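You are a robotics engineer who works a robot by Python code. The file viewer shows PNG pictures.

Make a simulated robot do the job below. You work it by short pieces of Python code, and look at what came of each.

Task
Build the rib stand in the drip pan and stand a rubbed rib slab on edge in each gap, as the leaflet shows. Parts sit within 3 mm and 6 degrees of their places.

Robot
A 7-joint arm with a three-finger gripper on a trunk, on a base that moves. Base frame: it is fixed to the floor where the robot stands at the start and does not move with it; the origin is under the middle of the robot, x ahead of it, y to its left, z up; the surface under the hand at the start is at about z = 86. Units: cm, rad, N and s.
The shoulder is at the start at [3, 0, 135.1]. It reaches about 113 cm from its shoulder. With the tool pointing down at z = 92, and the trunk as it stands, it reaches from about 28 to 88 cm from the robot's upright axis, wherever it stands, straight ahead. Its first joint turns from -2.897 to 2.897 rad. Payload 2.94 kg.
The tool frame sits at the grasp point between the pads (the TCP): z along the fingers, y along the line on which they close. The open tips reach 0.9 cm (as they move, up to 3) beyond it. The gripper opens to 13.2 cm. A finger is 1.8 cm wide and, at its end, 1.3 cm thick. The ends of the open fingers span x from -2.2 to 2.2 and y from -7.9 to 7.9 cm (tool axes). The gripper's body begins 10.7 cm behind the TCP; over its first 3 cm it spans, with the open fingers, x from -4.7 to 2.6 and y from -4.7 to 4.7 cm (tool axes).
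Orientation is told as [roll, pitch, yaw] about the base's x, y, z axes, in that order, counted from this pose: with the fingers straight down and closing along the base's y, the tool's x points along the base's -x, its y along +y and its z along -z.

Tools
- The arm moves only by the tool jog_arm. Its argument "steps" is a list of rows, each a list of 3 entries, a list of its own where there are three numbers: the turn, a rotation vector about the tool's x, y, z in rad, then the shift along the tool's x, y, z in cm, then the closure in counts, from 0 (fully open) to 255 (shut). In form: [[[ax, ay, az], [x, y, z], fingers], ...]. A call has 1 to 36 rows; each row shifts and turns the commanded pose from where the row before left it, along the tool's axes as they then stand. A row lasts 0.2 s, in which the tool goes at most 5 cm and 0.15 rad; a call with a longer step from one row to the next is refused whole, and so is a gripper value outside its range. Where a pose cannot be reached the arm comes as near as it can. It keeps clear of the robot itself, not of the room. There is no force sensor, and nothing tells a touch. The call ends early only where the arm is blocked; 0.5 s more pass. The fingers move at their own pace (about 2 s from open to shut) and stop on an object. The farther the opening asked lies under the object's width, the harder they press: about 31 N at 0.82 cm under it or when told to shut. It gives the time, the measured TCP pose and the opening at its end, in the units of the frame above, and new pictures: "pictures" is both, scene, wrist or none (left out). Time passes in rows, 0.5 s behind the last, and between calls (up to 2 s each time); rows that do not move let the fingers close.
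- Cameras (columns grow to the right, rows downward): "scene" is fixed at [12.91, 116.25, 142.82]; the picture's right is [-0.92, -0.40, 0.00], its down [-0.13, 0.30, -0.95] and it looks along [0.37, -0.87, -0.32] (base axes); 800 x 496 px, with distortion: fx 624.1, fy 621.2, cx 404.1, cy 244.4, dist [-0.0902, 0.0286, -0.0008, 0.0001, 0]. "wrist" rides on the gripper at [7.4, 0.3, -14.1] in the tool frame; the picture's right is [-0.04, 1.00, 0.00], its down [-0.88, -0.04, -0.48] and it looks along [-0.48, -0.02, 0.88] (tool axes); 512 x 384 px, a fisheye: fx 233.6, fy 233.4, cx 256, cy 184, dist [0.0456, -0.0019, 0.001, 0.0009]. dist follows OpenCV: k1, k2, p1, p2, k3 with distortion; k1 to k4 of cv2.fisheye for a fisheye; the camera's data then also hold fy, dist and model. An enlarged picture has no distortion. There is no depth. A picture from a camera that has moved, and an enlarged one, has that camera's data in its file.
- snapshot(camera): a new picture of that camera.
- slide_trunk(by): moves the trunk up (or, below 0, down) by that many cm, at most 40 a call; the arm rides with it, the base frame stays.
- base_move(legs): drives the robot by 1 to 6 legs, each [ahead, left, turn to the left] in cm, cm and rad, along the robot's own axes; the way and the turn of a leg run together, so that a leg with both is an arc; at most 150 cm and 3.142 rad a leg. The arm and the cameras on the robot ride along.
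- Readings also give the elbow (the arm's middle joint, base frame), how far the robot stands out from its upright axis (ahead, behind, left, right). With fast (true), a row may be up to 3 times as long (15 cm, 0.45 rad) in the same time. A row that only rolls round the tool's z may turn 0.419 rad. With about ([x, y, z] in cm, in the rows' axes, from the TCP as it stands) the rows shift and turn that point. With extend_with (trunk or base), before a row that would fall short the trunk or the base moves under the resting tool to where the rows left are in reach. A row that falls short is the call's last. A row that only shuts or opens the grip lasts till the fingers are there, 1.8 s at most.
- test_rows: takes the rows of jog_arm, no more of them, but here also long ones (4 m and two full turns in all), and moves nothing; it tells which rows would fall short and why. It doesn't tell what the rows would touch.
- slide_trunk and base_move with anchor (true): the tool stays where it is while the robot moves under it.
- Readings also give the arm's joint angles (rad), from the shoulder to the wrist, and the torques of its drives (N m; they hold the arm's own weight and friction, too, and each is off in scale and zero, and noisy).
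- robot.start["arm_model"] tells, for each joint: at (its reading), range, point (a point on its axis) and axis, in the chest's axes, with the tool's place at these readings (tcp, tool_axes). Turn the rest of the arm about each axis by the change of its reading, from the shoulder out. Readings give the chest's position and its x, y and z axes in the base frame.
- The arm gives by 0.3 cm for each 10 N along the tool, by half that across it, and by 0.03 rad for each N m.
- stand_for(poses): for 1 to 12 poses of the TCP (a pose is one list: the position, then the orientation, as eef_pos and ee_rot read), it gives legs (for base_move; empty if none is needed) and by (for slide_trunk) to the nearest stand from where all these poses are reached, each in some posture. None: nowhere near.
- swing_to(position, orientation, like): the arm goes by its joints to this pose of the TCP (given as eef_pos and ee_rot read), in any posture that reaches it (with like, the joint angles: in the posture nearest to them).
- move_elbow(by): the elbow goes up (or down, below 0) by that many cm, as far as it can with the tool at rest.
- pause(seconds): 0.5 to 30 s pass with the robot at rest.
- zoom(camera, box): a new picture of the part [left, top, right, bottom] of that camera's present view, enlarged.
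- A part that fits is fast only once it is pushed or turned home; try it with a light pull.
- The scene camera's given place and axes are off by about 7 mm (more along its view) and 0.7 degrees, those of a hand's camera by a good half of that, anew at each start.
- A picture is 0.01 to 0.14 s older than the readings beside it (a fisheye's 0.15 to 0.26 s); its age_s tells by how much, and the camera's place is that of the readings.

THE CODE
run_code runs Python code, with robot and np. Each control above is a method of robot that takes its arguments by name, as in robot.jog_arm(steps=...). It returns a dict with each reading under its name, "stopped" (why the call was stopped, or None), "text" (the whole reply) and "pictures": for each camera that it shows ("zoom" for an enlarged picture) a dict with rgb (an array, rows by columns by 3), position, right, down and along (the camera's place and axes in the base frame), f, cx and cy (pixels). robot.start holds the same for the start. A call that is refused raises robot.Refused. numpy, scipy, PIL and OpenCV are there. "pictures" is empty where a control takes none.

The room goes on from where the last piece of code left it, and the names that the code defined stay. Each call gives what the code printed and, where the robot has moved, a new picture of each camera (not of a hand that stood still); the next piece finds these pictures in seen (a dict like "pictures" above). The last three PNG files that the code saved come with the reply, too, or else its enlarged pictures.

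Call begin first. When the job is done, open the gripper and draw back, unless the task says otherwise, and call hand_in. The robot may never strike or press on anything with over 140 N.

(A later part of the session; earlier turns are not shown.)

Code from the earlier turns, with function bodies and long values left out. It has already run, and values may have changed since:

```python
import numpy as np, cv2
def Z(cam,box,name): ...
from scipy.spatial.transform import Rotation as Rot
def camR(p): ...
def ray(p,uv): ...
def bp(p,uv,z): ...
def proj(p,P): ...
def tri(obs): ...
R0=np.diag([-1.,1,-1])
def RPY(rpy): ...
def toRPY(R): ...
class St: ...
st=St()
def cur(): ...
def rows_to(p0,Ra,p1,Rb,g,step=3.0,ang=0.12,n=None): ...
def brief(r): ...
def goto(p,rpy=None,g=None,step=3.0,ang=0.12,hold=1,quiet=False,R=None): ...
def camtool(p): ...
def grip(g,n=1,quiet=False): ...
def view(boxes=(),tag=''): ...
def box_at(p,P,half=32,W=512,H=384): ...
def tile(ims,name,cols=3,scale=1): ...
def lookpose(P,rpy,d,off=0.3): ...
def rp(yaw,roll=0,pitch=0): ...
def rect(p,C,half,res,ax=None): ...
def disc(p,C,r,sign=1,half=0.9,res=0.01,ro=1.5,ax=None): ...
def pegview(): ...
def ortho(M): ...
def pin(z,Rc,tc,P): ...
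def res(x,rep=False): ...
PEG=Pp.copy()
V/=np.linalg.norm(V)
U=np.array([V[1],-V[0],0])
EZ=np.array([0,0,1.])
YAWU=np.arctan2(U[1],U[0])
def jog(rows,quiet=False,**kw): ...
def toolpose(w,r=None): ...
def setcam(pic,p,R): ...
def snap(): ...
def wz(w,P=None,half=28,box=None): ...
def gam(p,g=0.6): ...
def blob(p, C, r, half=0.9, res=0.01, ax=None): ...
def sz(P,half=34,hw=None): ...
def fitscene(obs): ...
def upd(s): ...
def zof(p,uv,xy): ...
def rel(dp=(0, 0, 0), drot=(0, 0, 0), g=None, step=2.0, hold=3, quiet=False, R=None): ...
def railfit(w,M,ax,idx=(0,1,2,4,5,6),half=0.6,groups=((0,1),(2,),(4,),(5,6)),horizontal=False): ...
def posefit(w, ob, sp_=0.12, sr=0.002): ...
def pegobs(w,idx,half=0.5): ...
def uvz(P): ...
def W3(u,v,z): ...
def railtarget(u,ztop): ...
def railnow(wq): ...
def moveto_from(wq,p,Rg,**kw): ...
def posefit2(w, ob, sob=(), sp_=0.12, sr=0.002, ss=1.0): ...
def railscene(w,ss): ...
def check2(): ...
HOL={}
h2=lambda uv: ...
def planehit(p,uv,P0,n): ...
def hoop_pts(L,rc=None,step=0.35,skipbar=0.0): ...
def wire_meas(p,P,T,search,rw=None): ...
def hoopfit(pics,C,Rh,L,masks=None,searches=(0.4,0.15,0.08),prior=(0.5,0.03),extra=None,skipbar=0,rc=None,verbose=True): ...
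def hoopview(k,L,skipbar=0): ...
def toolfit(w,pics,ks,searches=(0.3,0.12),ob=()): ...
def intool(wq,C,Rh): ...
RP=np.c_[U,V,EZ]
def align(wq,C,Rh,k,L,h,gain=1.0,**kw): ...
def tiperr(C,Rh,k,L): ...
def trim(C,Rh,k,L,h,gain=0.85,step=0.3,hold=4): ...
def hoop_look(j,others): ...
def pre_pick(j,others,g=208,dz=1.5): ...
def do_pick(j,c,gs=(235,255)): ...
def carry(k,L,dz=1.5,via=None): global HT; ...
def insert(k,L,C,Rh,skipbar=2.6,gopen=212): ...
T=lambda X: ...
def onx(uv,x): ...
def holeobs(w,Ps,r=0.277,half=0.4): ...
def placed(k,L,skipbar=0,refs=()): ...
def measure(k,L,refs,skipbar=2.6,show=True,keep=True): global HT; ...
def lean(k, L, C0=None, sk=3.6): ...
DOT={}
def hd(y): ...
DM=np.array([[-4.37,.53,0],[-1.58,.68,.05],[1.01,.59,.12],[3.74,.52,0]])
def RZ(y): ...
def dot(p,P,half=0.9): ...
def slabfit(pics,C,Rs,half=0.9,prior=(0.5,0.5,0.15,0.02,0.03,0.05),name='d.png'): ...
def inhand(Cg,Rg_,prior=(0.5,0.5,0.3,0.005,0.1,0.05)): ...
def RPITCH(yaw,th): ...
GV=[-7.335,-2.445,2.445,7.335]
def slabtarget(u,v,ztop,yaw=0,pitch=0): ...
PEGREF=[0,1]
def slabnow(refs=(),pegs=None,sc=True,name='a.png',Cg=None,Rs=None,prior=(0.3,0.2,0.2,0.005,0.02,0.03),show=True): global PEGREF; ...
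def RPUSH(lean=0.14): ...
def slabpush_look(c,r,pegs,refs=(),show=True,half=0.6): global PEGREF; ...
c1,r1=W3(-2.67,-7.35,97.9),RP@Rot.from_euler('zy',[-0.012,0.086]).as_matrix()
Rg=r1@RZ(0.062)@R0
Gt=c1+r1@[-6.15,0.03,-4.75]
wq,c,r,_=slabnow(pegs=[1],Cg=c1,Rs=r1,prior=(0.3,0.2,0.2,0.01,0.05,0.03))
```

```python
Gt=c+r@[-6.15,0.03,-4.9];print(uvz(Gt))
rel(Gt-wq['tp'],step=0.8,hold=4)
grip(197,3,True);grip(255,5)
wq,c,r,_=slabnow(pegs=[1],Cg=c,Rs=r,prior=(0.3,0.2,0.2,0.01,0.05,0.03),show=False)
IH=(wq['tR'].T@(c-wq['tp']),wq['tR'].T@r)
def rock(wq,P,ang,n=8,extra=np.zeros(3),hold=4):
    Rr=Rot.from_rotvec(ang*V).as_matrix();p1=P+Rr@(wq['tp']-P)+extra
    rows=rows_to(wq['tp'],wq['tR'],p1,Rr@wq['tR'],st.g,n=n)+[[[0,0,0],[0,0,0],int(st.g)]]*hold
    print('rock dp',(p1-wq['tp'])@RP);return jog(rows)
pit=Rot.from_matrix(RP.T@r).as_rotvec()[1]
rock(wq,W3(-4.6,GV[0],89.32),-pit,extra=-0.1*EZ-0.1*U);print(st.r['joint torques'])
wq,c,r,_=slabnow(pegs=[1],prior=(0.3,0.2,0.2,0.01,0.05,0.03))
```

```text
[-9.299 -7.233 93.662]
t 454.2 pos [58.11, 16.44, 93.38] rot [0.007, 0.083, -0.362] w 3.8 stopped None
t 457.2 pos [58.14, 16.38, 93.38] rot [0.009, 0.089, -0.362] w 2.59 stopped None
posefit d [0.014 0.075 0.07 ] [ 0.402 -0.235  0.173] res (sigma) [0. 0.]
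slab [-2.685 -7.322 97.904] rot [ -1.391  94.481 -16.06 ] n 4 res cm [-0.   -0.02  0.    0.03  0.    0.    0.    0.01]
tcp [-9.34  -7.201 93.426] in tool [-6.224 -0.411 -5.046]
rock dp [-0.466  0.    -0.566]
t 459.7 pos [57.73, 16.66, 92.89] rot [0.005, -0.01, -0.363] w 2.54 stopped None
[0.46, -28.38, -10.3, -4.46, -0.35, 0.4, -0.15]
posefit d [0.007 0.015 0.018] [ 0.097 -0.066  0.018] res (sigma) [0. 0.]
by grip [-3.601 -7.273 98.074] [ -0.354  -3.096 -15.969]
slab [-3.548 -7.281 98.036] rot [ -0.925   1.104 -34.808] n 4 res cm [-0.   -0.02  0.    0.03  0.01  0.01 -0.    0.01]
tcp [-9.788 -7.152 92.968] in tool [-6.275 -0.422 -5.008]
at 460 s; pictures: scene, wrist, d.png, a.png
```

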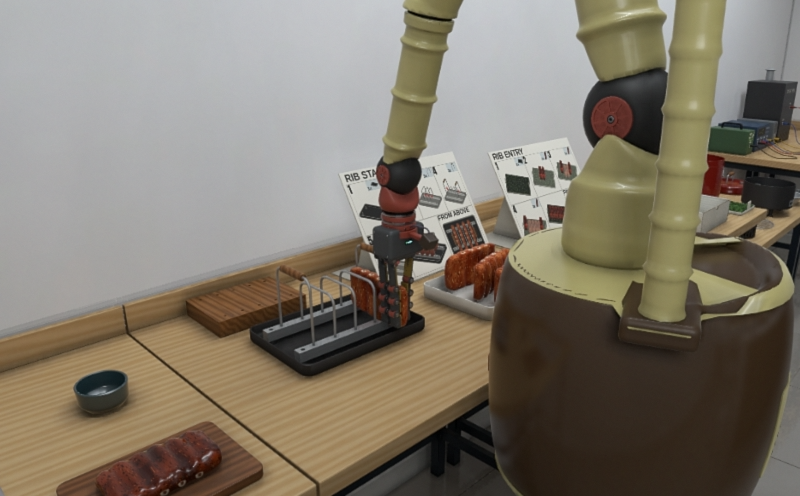

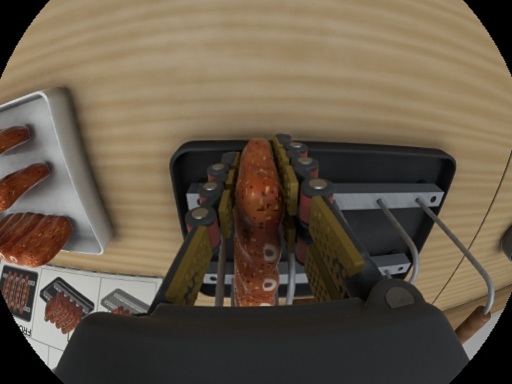

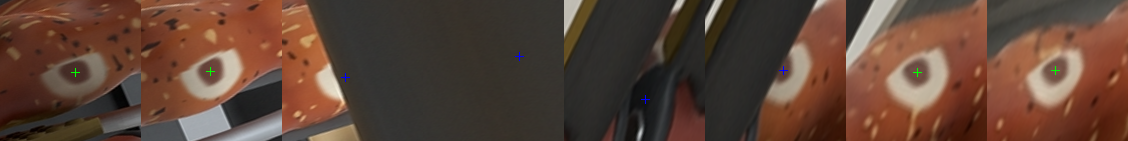

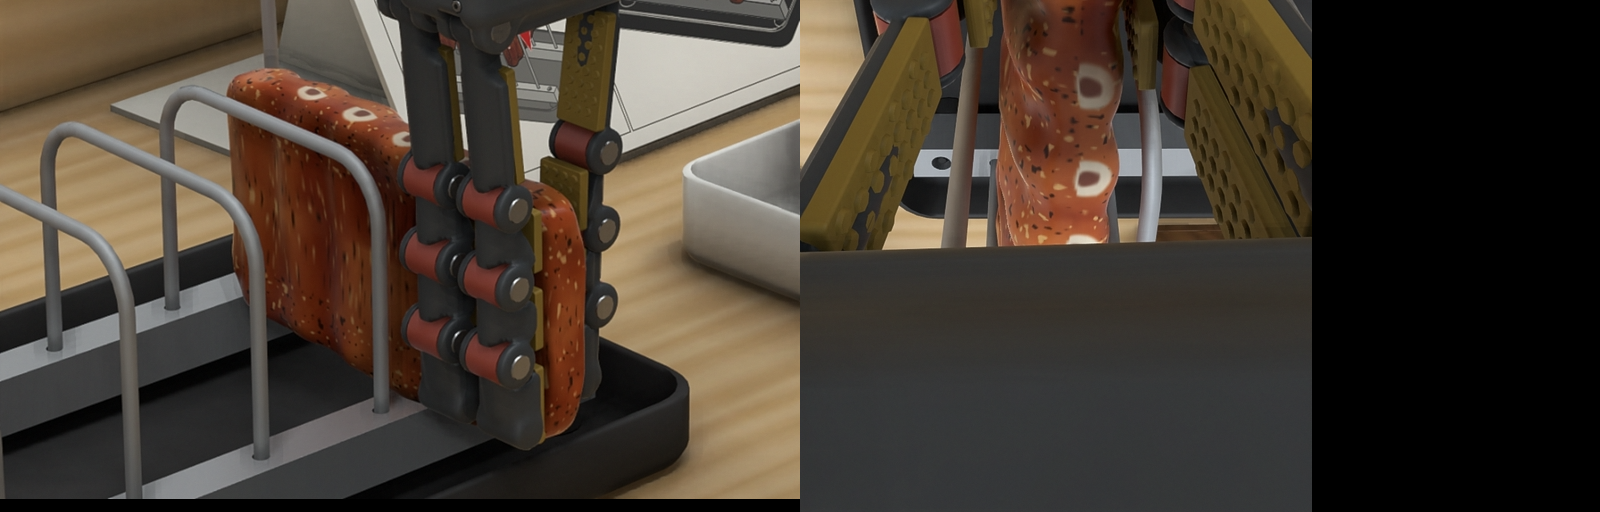

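```python
IH=(wq['tR'].T@(c-wq['tp']),wq['tR'].T@r)
rel(-0.27*V,[0,0,0.033],step=0.1,hold=2,quiet=True)
rock(wq,W3(-6.38,GV[0],89.32),-0.03,n=4,extra=-0.08*EZ);print(st.r['joint torques'])
wq,c,r,_=slabnow(pegs=[1],prior=(0.3,0.2,0.2,0.01,0.05,0.03),show=False)
rel(0.9*(U+0.02*EZ),step=0.2,hold=4);print(st.r['joint torques'])
wq,c,r,_=slabnow(pegs=[1],prior=(0.3,0.2,0.2,0.01,0.05,0.03))
tile([gam(sz(W3(5,GV[0],90.3),18))],'b.png')
```

```text
rock dp [-0.108 -0.    -0.184]
t 462.5 pos [57.44, 16.36, 92.87] rot [0.0, -0.042, -0.332] w 2.54 stopped None
[-0.01, -28.12, -10.69, -5.96, -0.37, -0.38, -0.18]
posefit d [0.027 0.049 0.068] [ 0.358 -0.253  0.043] res (sigma) [0. 0.]
by grip [-3.859 -7.407 98.265] [ -1.824 -31.305  -4.239]
slab [-3.56  -7.512 98.051] rot [ -2.153   7.234 -19.606] n 4 res cm [-0.   -0.01  0.01  0.01  0.01 -0.01 -0.01  0.01]
tcp [-9.933 -7.473 92.998] in tool [-6.556 -0.551 -4.782]
t 464.4 pos [58.28, 16.2, 92.96] rot [0.001, -0.041, -0.329] w 2.54 stopped None
[0.65, -26.95, -10.38, -6.31, -0.32, -0.97, -0.21]
posefit d [0.037 0.02  0.056] [ 0.275 -0.212 -0.108] res (sigma) [0. 0.]
by grip [-3.085 -7.349 98.244] [ -0.661 -29.982  -2.283]
slab [-2.823 -7.463 98.055] rot [ -1.055  10.523 -18.917] n 4 res cm [-0.   -0.01  0.01  0.02  0.01 -0.01 -0.    0.01]
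tcp [-9.166 -7.421 92.985] in tool [-6.519 -0.558 -4.808]
at 464 s; pictures: scene, wrist, d.png, a.png, b.png
```

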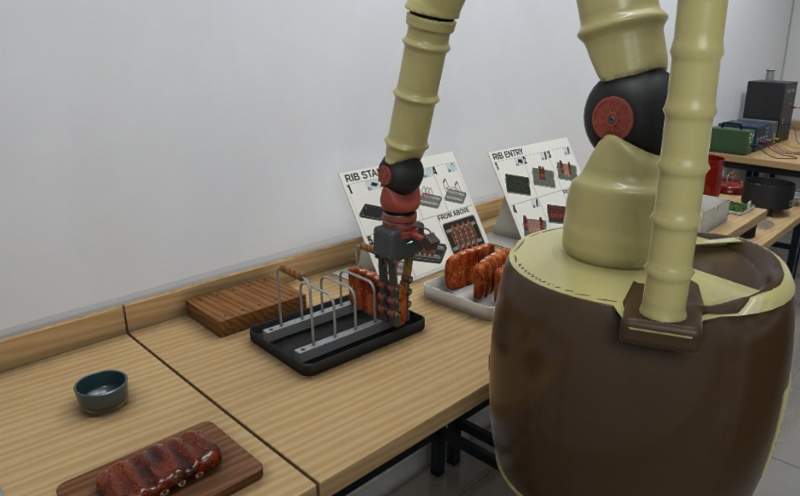

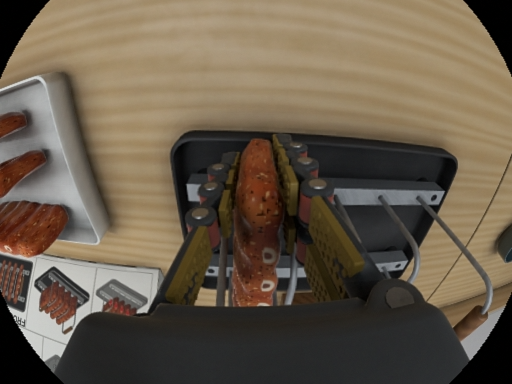

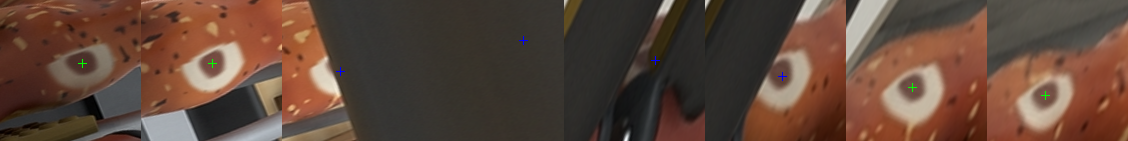

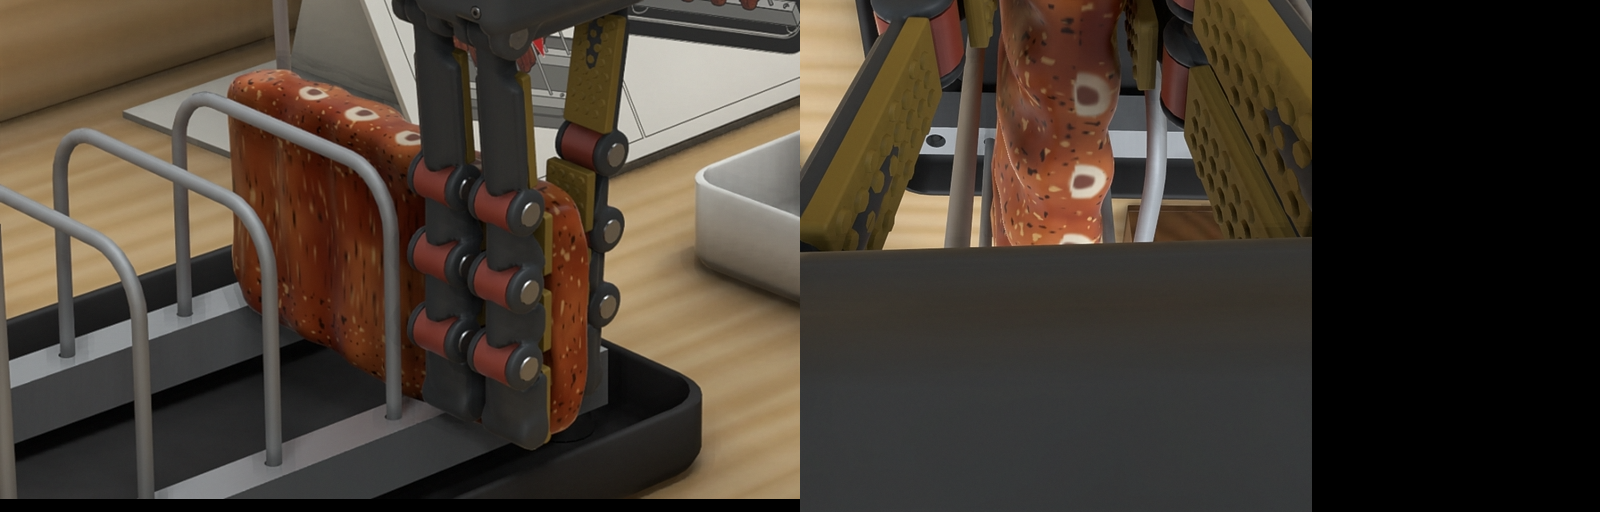

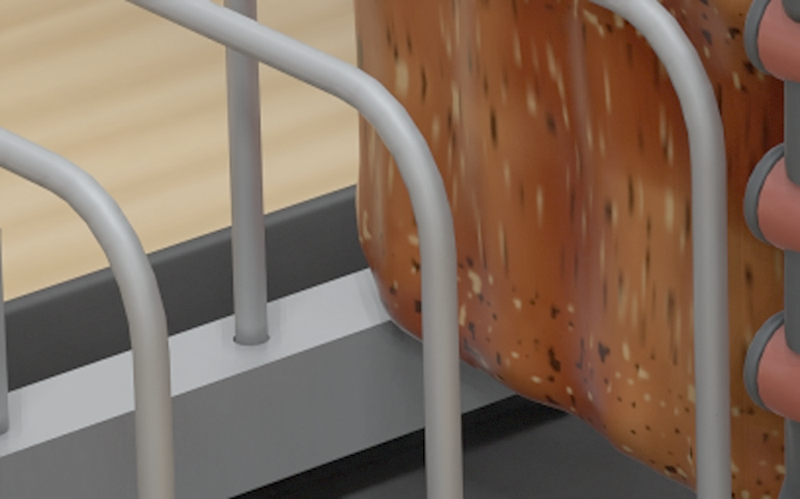

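```python
IH=(wq['tR'].T@(c-wq['tp']),wq['tR'].T@r)
rel(-0.15*EZ,hold=2,quiet=True);print(st.r['joint torques'])
rel(0.5*U+0.05*V,[0,0,0.012],step=0.17,hold=4);print(st.r['joint torques'])
wq,c,r,_=slabnow(pegs=[1],prior=(0.3,0.2,0.2,0.01,0.05,0.03))
tile([gam(sz(W3(5,GV[0],90.3),18))],'b.png')
```

```text
[-0.17, -26.56, -10.99, -6.21, -0.38, -1.1, -0.19]
t 466.6 pos [58.78, 16.0, 93.06] rot [0.005, -0.044, -0.321] w 2.54 stopped None
[0.31, -26.55, -10.46, -6.01, -0.37, -1.21, -0.16]
posefit d [-0.003 -0.03  -0.027] [-0.158  0.084 -0.077] res (sigma) [-0. -0.]
by grip [-2.273 -7.368 98.063] [  0.976   8.123 -10.307]
slab [-2.249 -7.392 98.044] rot [  0.572  10.845 -16.405] n 4 res cm [ 0.   -0.01 -0.    0.01 -0.   -0.01 -0.    0.01]
tcp [-8.604 -7.371 92.978] in tool [-6.54  -0.584 -4.789]
at 467 s; pictures: scene, wrist, d.png, a.png, b.png
```

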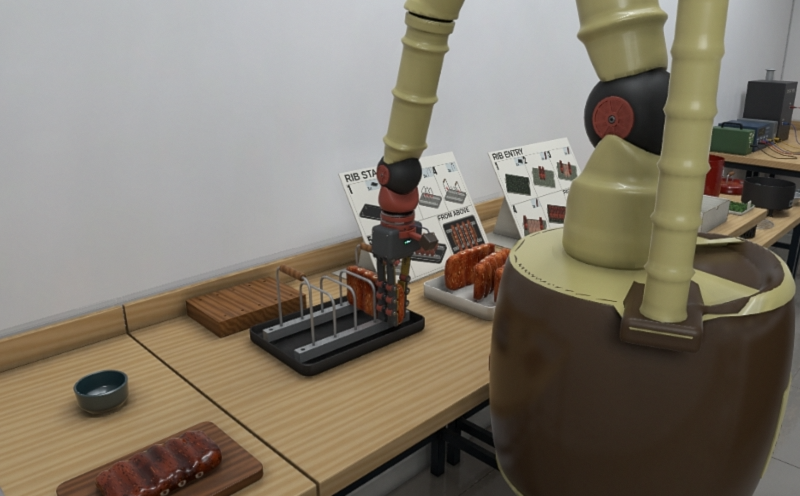

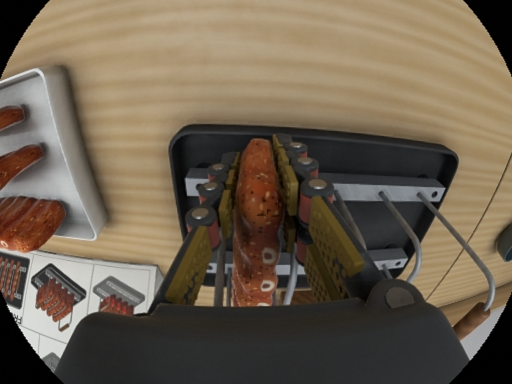

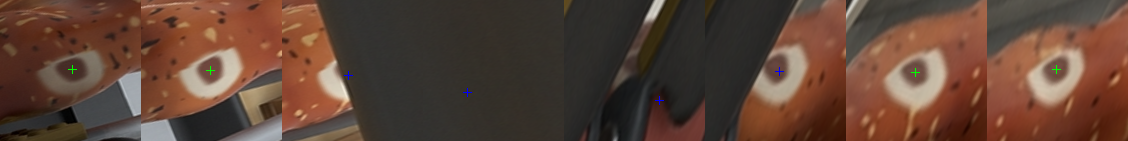

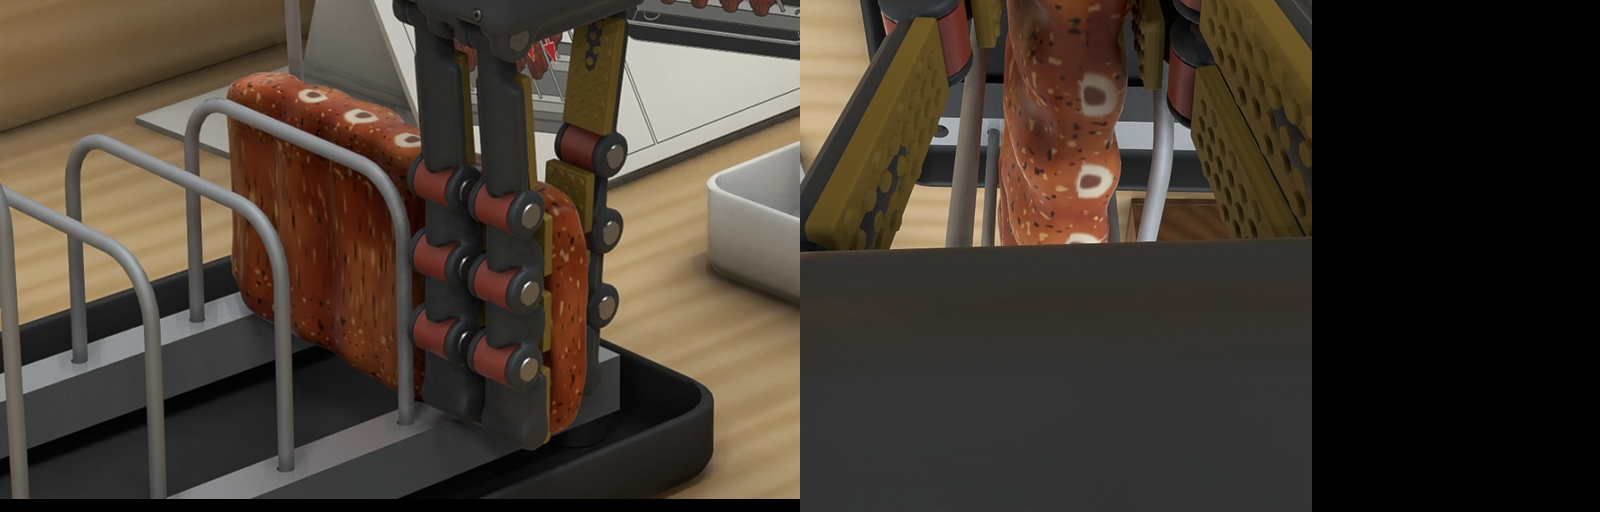

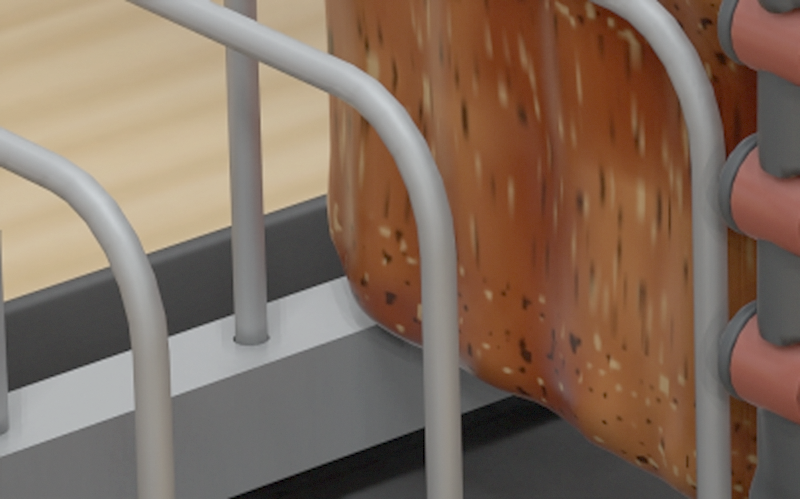

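```python
rel(0.42*U+0.03*V,[0,0,0.012],step=0.15,hold=3);print(st.r['joint torques'])
rel(0.25*EZ-0.05*U,step=0.1,hold=3);print(st.r['joint torques'])
grip(214,2,True);grip(206,2,True);grip(199,3,True);grip(186,3)
wq,c,r,_=slabnow(pegs=[1],Cg=c+0.4*U,Rs=r,prior=(0.3,0.2,0.2,0.01,0.05,0.03),show=False)
rel(-5*U+0.5*EZ,step=0.7,hold=0,quiet=True)
rel(-2*U+6*EZ,step=1.5,hold=0,quiet=True)
goto(W3(-15,GV[0],108),R=RPY([0,0,YAWU]),hold=0,quiet=True)
goto(W3(4,GV[0],110),R=RPY([0,0,YAWU]),g=0,hold=5)
def topview(c,r,pegs=(0,1),name='a.png'):
    global PEGREF
    PEGREF=list(pegs)
    w=snap();ob=holeobs(w,[],half=0.5);wq=posefit2(w,ob) if ob else w
    z=wz(wq,c-[0,0,2],72);s=sz(c-[0,0,4.5],40)
    c,r,ob=slabfit([z,s],c,r,prior=(0.5,0.3,0.2,0.01,0.05,0.05),half=0.6)
    print('cam',uvz(wq['position']));tile([s,z],name,2);return wq,c,r,ob,z,s
wq,c,r,ob,z,s=topview(c,r,pegs=(0,1))
```

```text
t 467.9 pos [59.22, 15.8, 93.01] rot [0.002, -0.043, -0.305] w 2.54 stopped None
[0.24, -26.94, -10.26, -5.37, -0.14, -1.17, -0.15]
t 469.2 pos [59.22, 15.78, 93.01] rot [0.003, -0.043, -0.303] w 2.54 stopped None
[0.83, -28.11, -10.75, -5.09, -0.29, -0.12, -0.14]
t 473.2 pos [59.11, 15.78, 92.76] rot [0.004, -0.038, -0.311] w 3.56 stopped None
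posefit d [0.042 0.002 0.044] [ 0.207 -0.168 -0.191] res (sigma) [0. 0.]
slab [-1.778 -7.352 98.02 ] rot [  0.433   1.073 -11.927] n 3 res cm [ 0.    0.    0.    0.01 -0.   -0.  ]
tcp [-8.198 -7.351 92.85 ] in tool [-6.575 -0.638 -4.93 ]
t 480.6 pos [70.6, 11.17, 110.04] rot [-0.002, 0.001, -0.413] w 13.19 stopped None
weak peg 1 0.7 0.59
posefit d [-0.011 -0.034  0.005] [-0.2    0.079  0.101] res (sigma) [-0.  0.]
slab [-1.852 -7.341 98.092] rot [  0.203  18.597 -11.242] n 8 res cm [ 0.03  0.02  0.02  0.05  0.03 -0.    0.03 -0.01  0.04  0.01  0.03 -0.01  0.04 -0.02  0.03  0.01]
cam [ -2.904  -6.962 124.019]
at 481 s; pictures: scene, wrist, d.png, a.png
```

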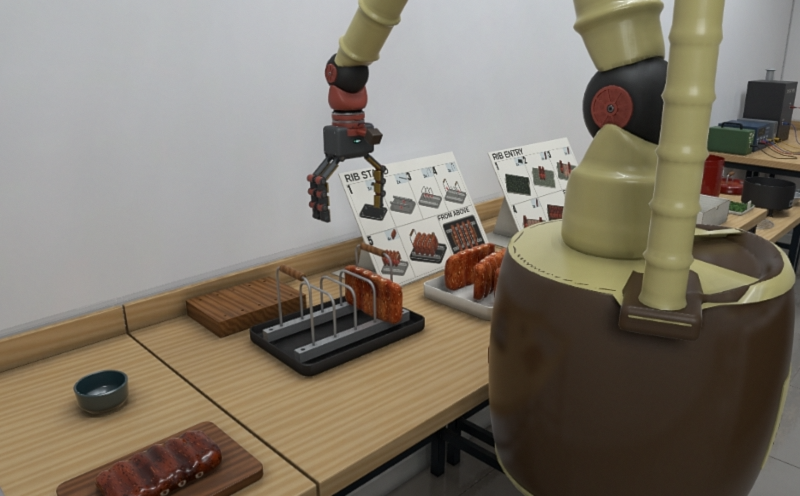

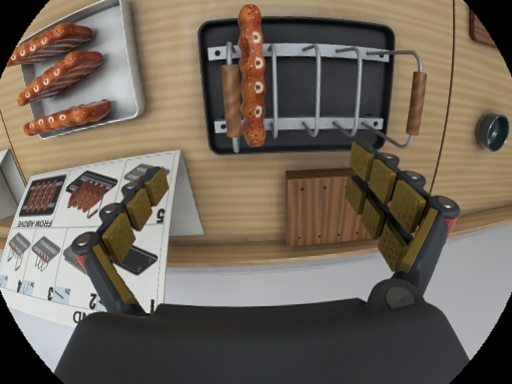

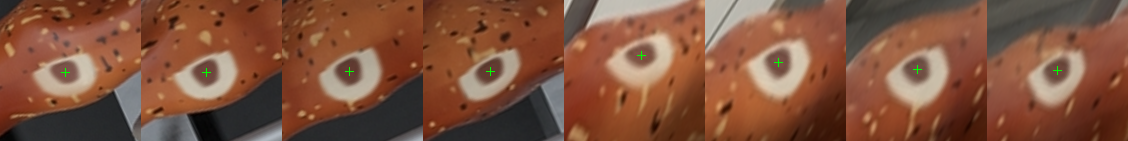

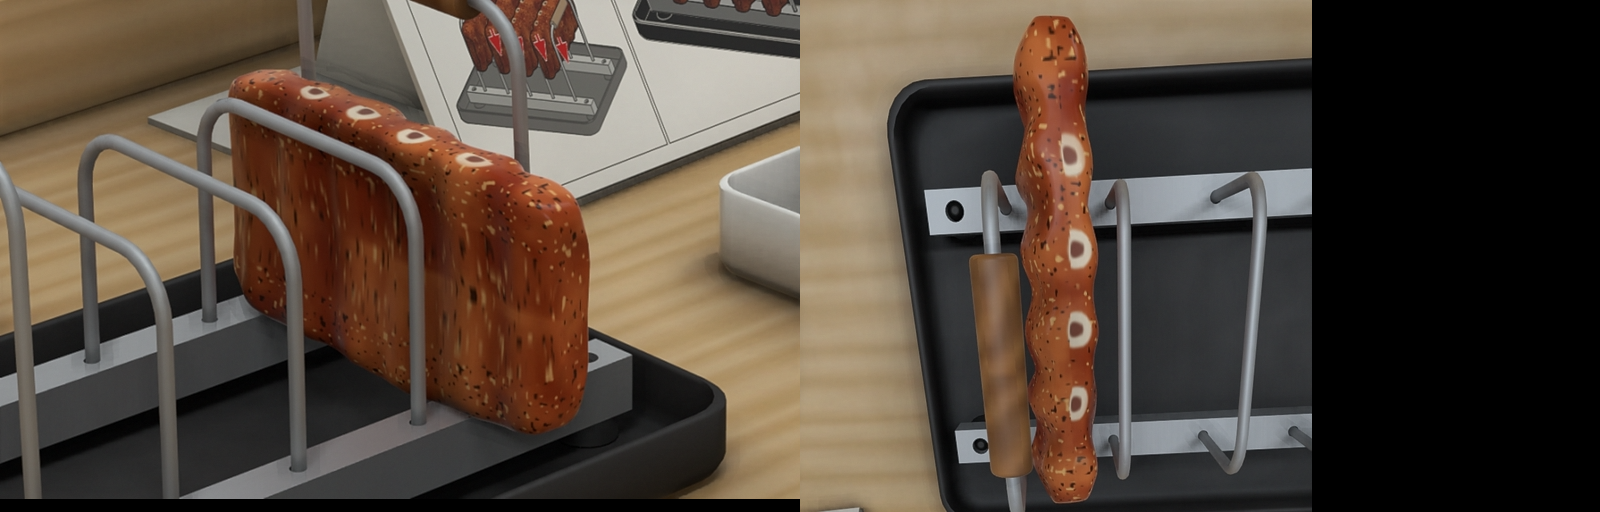

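```python
def pegpose(pegs=(0,1,2,3)):
    w=snap();ob=[]
    for i in pegs:
        z=wz(w,PEG[i],24);hh=blob(z,PEG[i]+[0,0,0.08],0.44,half=0.5)
        d=disc(z,hh[4]-[0,0,0.08],0.16,half=0.12)
        if hh[2]>0.7 and d[1]>0.7: ob.append((z,d[0],PEG[i]))
        elif hh[2]>0.62: ob.append((z,hh[0],PEG[i]+[0,0,0.08]));print('peg',i,'by its hole')
        else: print('weak peg',i)
    return posefit2(w,ob) if ob else w
wq=pegpose();z=wz(wq,c-[0,0,2],72);s=sz(c-[0,0,2],30)
X=[]
for Q in DM:
    a=dot(z,c+r@Q,0.4);b=dot(s,c+r@Q,0.4);x_,e=tri([(z,a[0]),(s,b[0])]);X.append(x_);print(uvz(x_),np.round(e,1))
X=np.array(X);print('cam',uvz(wq['position']))
im,f=rect(z,W3(-1.85,GV[0],96.8),(3,9.5),0.02,[V,U]);im=im.copy()
for yy in (475-408,475+408): cv2.line(im,(0,yy),(300,yy),(0,255,0),1)
for xx in (150-72,150+72): cv2.line(im,(xx,0),(xx,950),(0,255,0),1)
tile([cv2.resize(im,None,fx=1.3,fy=1.3,interpolation=cv2.INTER_CUBIC)],'a.png')
```

```text
peg 1 by its hole
posefit d [-0.012 -0.03   0.018] [-1.151 -0.229 -1.477] res (sigma) [-0.5 -0.3 -0.3  0.8  0.3 -0.   0.5 -0.3]
[-6.213 -6.754 98.095] [0.8 1. ]
[-3.439 -6.629 98.131] [0.7 1. ]
[-0.809 -6.764 98.169] [0.6 0.9]
[ 1.924 -6.876 98.082] [0.6 0.9]
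cam [ -2.916  -6.936 124.027]
at 481 s; pictures: a.png
```

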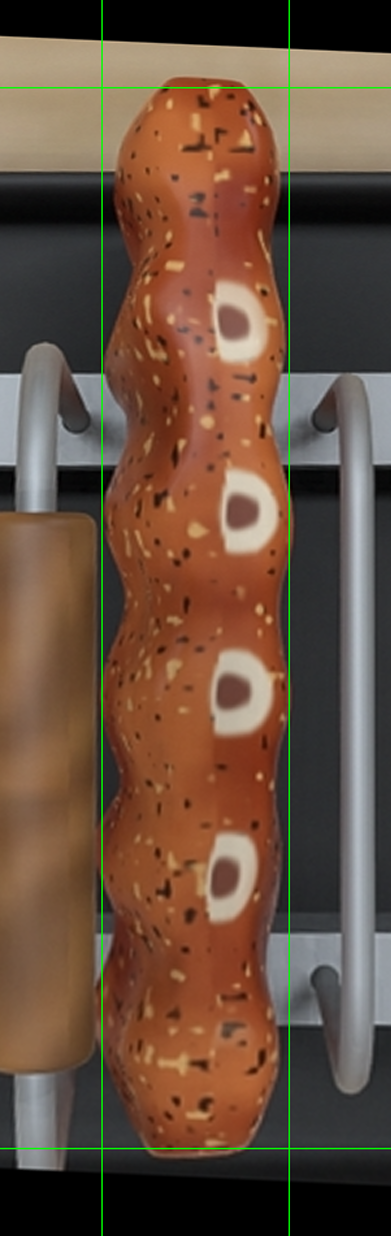

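```python
DM=np.array([[-4.37,.533,0],[-1.60,.688,.03],[1.03,.582,.07],[3.77,.50,-.02]])
ZT=98.1
def scenefit(c,r,show=True):
    s=sz(c-[0,0,3.5]-1.5*U,36)
    c=np.r_[c[:2],ZT];r=RZ(np.arctan2(r[1,0],r[0,0]))
    c,r,ob=slabfit([s],c,r,prior=(0.8,0.4,0.005,0.002,0.002,0.05),half=0.7)
    if show: tile([s],'a.png')
    return c,r
c,r=scenefit(W3(-1.85,GV[0],ZT),RP@RZ(-0.011),False)
def topusher(v,utail):
    goto(W3(-16,v,109),R=RPY([0,0,YAWU]),g=255,hold=1,quiet=True)
    goto(W3(-16,v,102),R=RPUSH(),hold=1,quiet=True)
    goto(W3(utail-3.3,v,92.3),R=RPUSH(),step=1.5,hold=5)
    w=snap();kn=uvz(w['tp']+w['tR']@[0,1.3,-0.55])+[0.74,0,0];print('knuckle',kn);return kn
kn=topusher(GV[0],-10.05)
rel((GV[0]-kn[1])*V+(92.7-kn[2])*EZ,hold=2,quiet=True)
rel((-10.05-kn[0]+0.8)*U,step=0.2,hold=4);print(st.r['joint torques'])
c,r=scenefit(c+0.8*U,r)
```

```text
slab [-1.821 -7.335 98.1  ] rot [  0.001  -0.129 -10.999] n 4 res cm [-0. -0.  0.  0.  0.  0. -0.  0.]
t 488.6 pos [54.53, 17.83, 92.01] rot [0.139, -0.004, -1.983] w 0.0 stopped None
knuckle [-11.266  -7.394  92.805]
t 492.4 pos [56.32, 17.23, 92.07] rot [0.139, -0.006, -1.983] w 0.0 stopped None
[0.47, -27.22, -12.08, -5.9, -0.27, -1.0, -0.19]
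slab [-1.65  -7.287 98.1  ] rot [ -0.007  -0.146 -22.966] n 4 res cm [-0.   -0.01  0.    0.    0.   -0.   -0.    0.  ]
at 492 s; pictures: scene, wrist, d.png, a.png
```

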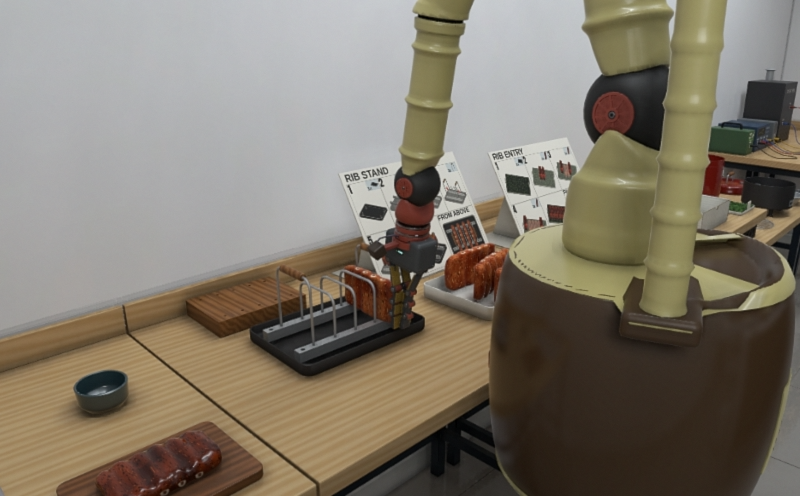

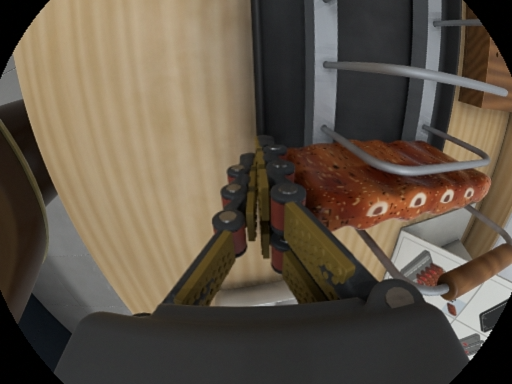

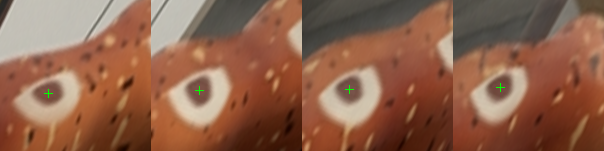

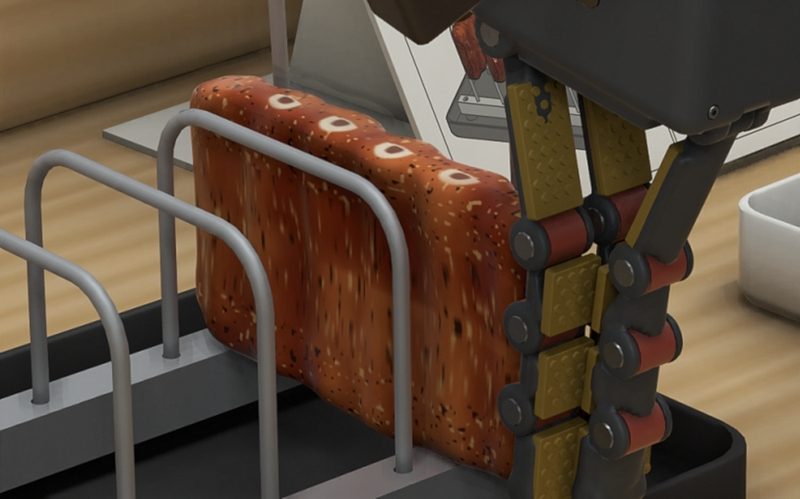

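```python
print(uvz(c),r,st.r['eef_pos'],st.r.keys())
```

```text
[-1.65  -7.287 98.1  ] [[ 0.907  0.422 -0.   ]
 [-0.422  0.907  0.   ]
 [ 0.    -0.     1.   ]] [56.32, 17.23, 92.07] dict_keys(['stopped', 'text', 't', 'eef_pos', 'ee_rot', 'grip_width', 'joint angles', 'joint torques', 'elbow', "joints allow a turn about the tool's z of", 'trunk travel left (down, up)', 'robot x, y, heading', 'stands out', 'chest position', 'chest axes', 'pictures'])
at 492 s; pictures: none, as the robot has not moved
```

```python
rel(0.8*U,step=0.2,hold=4)
c,r=scenefit(c+0.8*U,r)
```

```text
t 494.1 pos [57.19, 16.73, 92.02] rot [0.139, -0.006, -1.983] w 0.0 stopped None
slab [-0.746 -7.33  98.1  ] rot [  0.002  -0.121 -22.323] n 4 res cm [-0.   -0.01  0.    0.    0.    0.   -0.    0.  ]
at 494 s; pictures: scene, wrist, d.png, a.png
```

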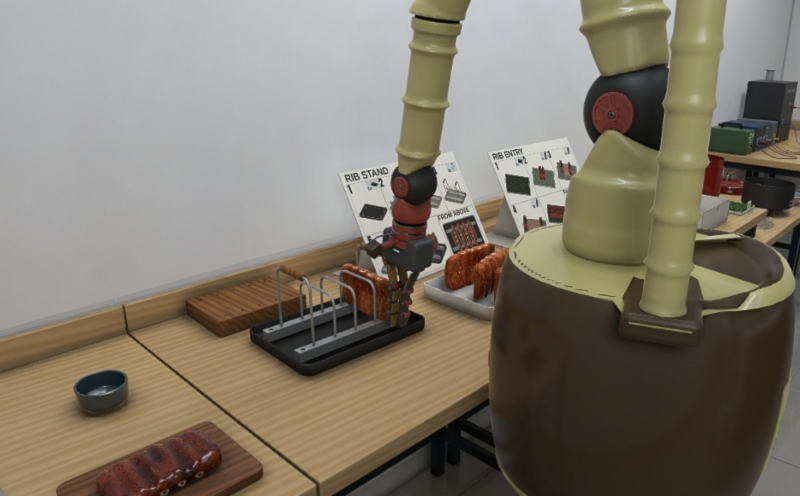

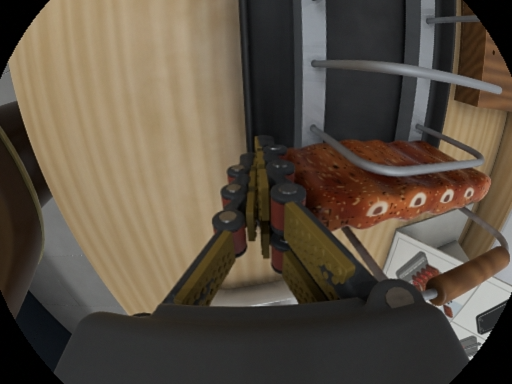

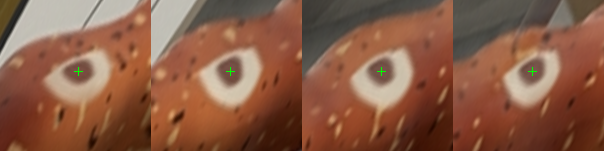

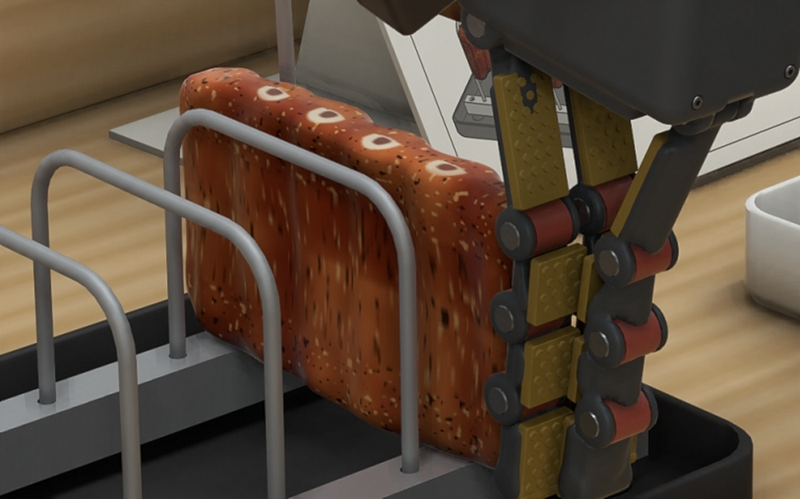

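```python
rel(0.6*U,step=0.15,hold=4);print(st.r['joint torques'])
c,r=scenefit(c+0.6*U,r)
```

```text
t 496.0 pos [57.75, 16.54, 91.98] rot [0.139, -0.004, -1.983] w 0.0 stopped None
[0.4, -28.74, -10.97, -5.71, -0.31, -0.63, -0.35]
slab [-0.136 -7.359 98.1  ] rot [  0.001  -0.119 -21.519] n 4 res cm [-0. -0.  0.  0.  0.  0. -0.  0.]
at 496 s; pictures: scene, wrist, d.png, a.png
```

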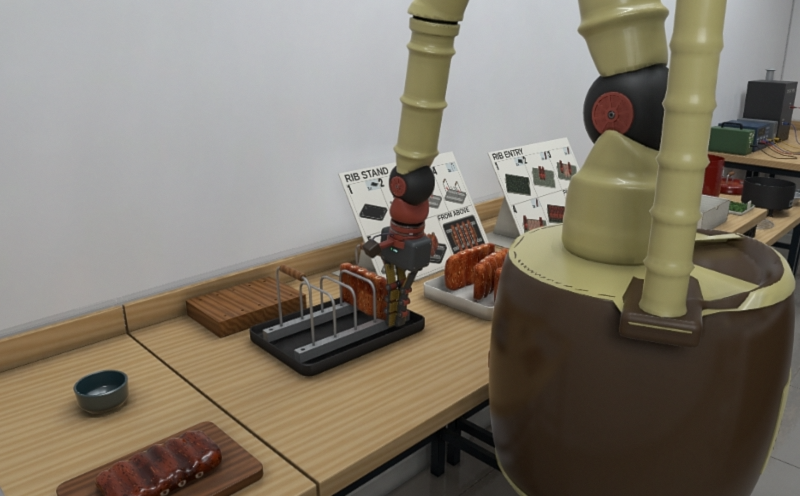

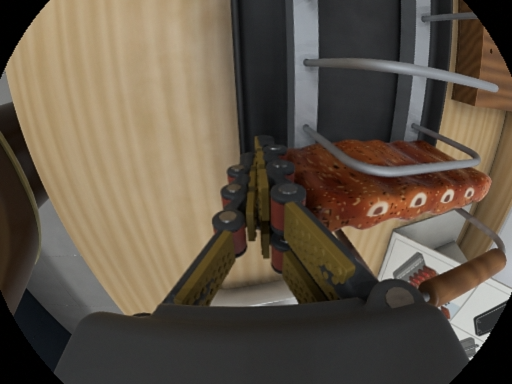

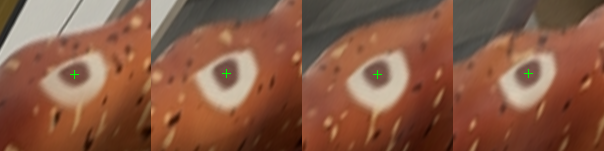

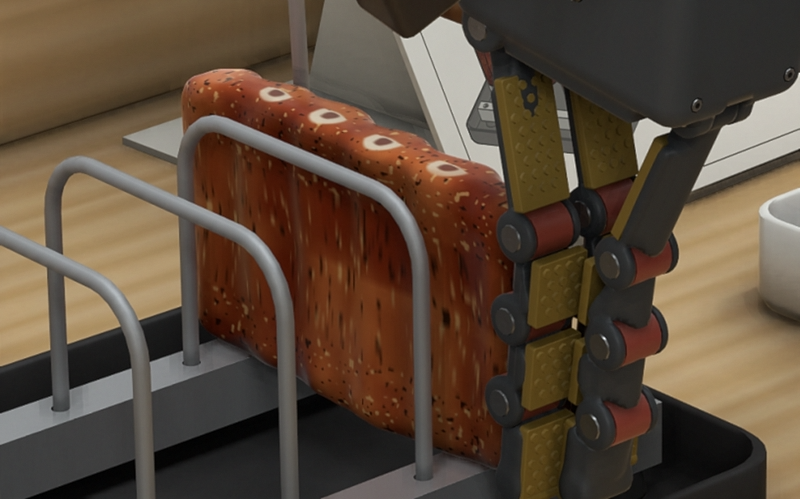

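```python
rel(0.12*U,step=0.12,hold=3,quiet=True)
rel(-3*U,step=1,hold=1,quiet=True);rel(-2*U+12*EZ,step=3,hold=1,quiet=True)
goto(W3(-14,-3,110),R=RPY([0,0,YAWU]),g=185,hold=4)
wq,c,r,ob,z,s=topview(c+0.1*U,r,pegs=(1,3))
```

```text
t 503.6 pos [55.73, 22.28, 109.99] rot [-0.002, -0.004, -0.417] w 3.58 stopped None
weak peg 3 0.06 0.05
posefit d [ 0.03  -0.019  0.013] [-0.072 -0.222 -0.16 ] res (sigma) [-0.  0.]
slab [-0.044 -7.423 98.063] rot [ -0.015  -2.746 -21.174] n 8 res cm [0.02 0.03 0.02 0.02 0.01 0.01 0.02 0.01 0.03 0.01 0.03 0.02 0.03 0.01 0.02 0.  ]
cam [-20.981  -2.738 123.887]
at 504 s; pictures: scene, wrist, d.png, a.png
```

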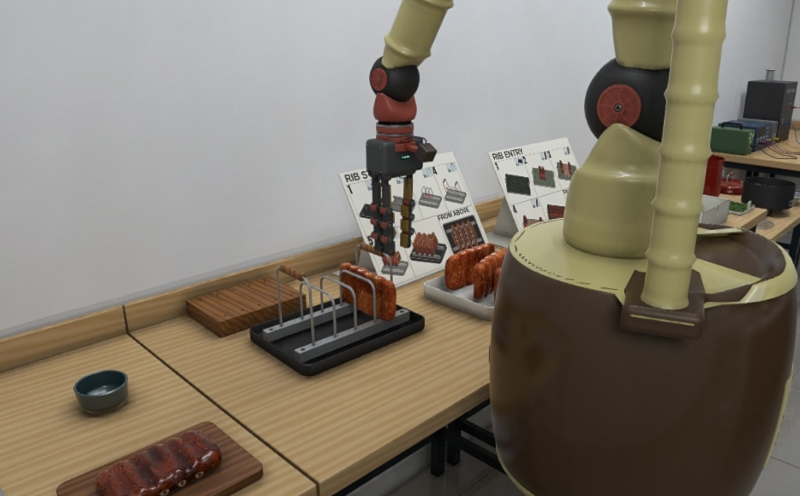

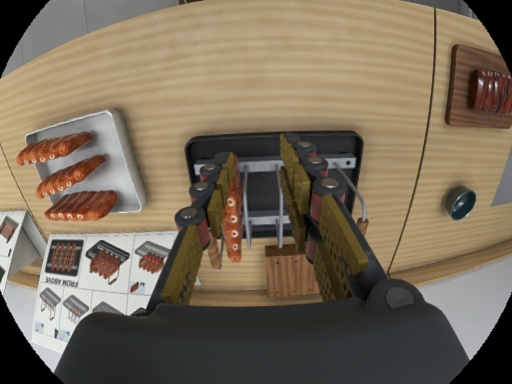

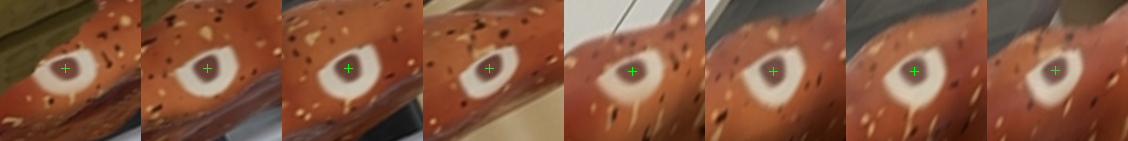

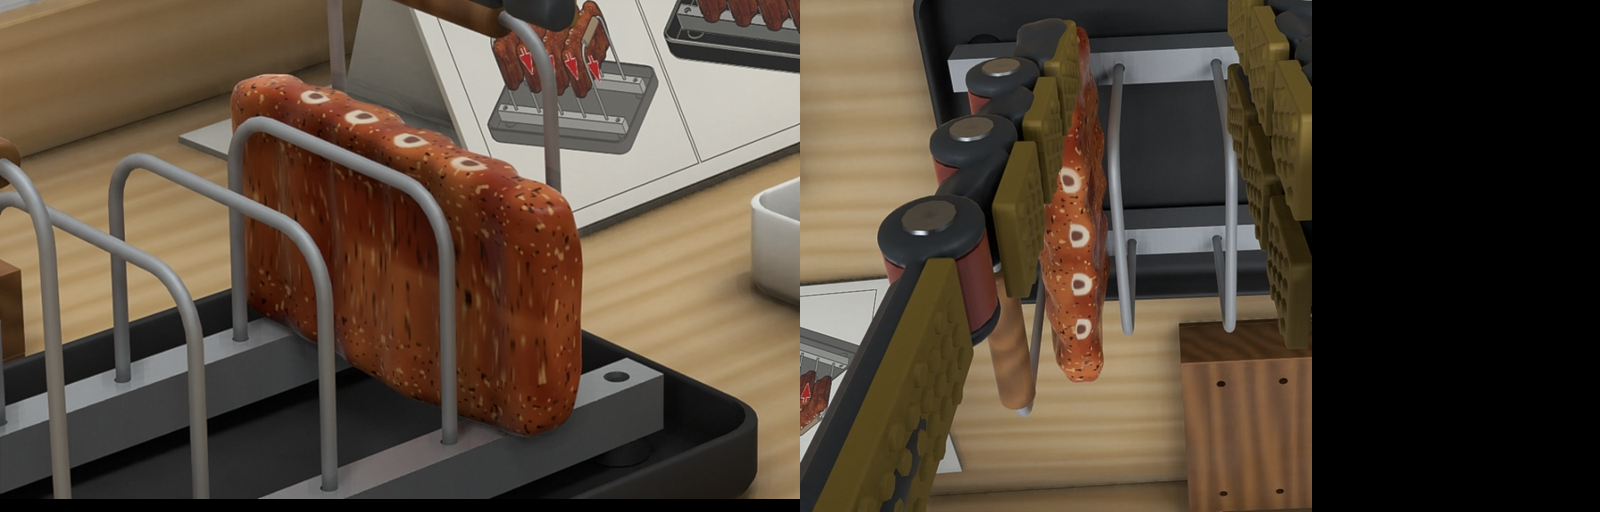

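```python
PL={0:(c.copy(),r.copy())}
print(DM); print({k:np.round([uvz(p) for p in DOT[k]],2).tolist() for k in (DOT.keys() if isinstance(DOT,dict) else range(len(DOT)))})
goto(W3(-14,-20,114),R=RPY([0,0,YAWU-0.8]),g=100,hold=0,quiet=True)
goto(W3(-6.5,-38,108),R=RPY([0,0,YAWU-np.pi/2]),g=100,hold=4)
wa=snap();za=wz(wa,W3(-6.5,-40.5,95),90)
tile([za],'a.png')
```

```text
[[-4.37   0.533  0.   ]
 [-1.6    0.688  0.03 ]
 [ 1.03   0.582  0.07 ]
 [ 3.77   0.5   -0.02 ]]
{1: [[-12.25, -45.17, 95.52], [-12.19, -42.47, 95.68], [-12.19, -39.87, 95.58], [-12.38, -37.12, 95.48]], 2: [[-5.45, -43.27, 95.6], [-5.85, -40.67, 95.46], [-6.36, -38.09, 95.45], [-7.14, -35.41, 95.4]], 3: [[-0.29, -44.27, 95.43], [-0.58, -41.5, 95.62], [-0.48, -38.89, 95.52], [-0.38, -36.17, 95.51]], 4: [[-10.37, -27.55, 95.49], [-7.62, -27.33, 95.53], [-5.02, -27.33, 95.6], [-2.29, -27.36, 95.47]]}
t 508.6 pos [48.52, -12.77, 107.92] rot [0.003, 0.004, -1.981] w 8.06 stopped None
at 509 s; pictures: scene, wrist, a.png
```

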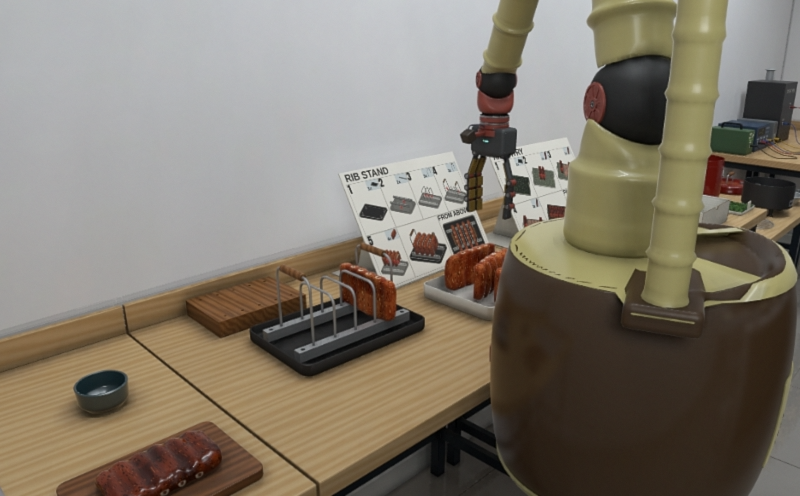

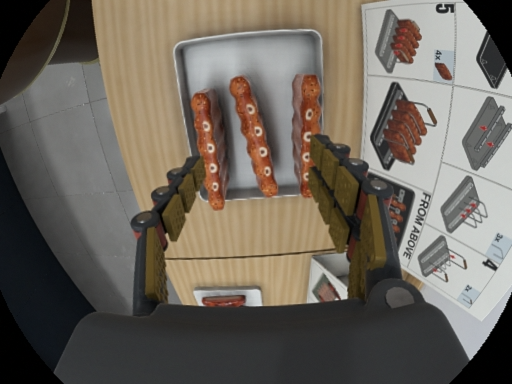

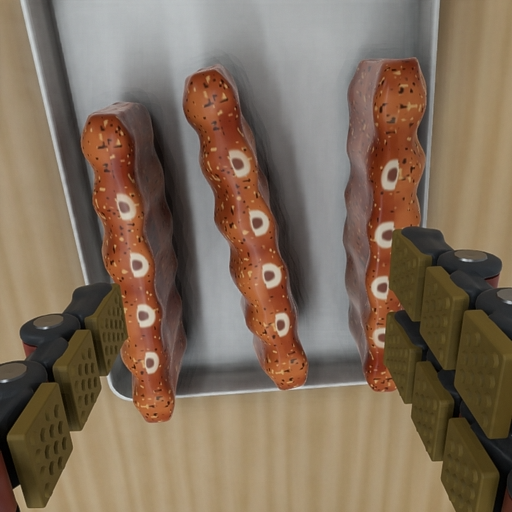

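```python
def init_from(k,sgn):
    P=np.array(DOT[k]);vv=np.array([uvz(p)[1] for p in P]);P=P[np.argsort(vv*sgn)]
    d=P[-1]-P[0];dm=DM[-1]-DM[0];yaw=np.arctan2(d[1],d[0])-np.arctan2(dm[1],dm[0]);R_=RZ(yaw)
    C=(P-DM@R_.T).mean(0);C[2]=95.3;return C,R_
TR={1:init_from(1,-1),2:init_from(2,-1),3:init_from(3,1)}
for k in TR: print(k,uvz(TR[k][0]),np.arctan2(TR[k][1][1,0],TR[k][1][0,0])-YAWU)
C,R_=TR[1]
goto(C+R_@[-2.75,0,7.5],R=R_@R0,g=130,hold=4)
wb=snap();zb=wz(wb,C,80)
c,r,ob=slabfit([za,zb],C,R_,prior=(0.5,0.5,0.3,0.005,0.02,0.05))
TR[1]=(c,r)
def outline(z,c,r,L=8.2,T=1.4):
    im=z['rgb'].copy()
    pts=[proj(z,c+r@np.array(q))[0] for q in ([-L,-T,-0.7],[L,-T,-0.7],[L,T,-0.7],[-L,T,-0.7])]
    cv2.polylines(im,[np.int32(np.round(pts))],True,(0,255,0),1);return im
tile([outline(za,c,r),outline(zb,c,r)],'a.png',2)
```

```text
1 [-12.821 -41.461  95.3  ] -1.5506995400041539
2 [ -6.702 -39.767  95.3  ] -1.3556286494472773
3 [  0.136 -39.905  95.3  ] 1.5860021754860343
t 510.1 pos [42.37, -10.89, 102.81] rot [-0.004, 0.001, -1.964] w 6.45 stopped None
slab [-12.814 -41.518  95.21 ] rot [   -5.122    -5.195 -1543.755] n 8 res cm [-0.01  0.07 -0.02  0.07 -0.01  0.06 -0.02  0.07  0.01 -0.07  0.02 -0.07  0.01 -0.07  0.02 -0.07]
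at 510 s; pictures: scene, wrist, d.png, a.png
```

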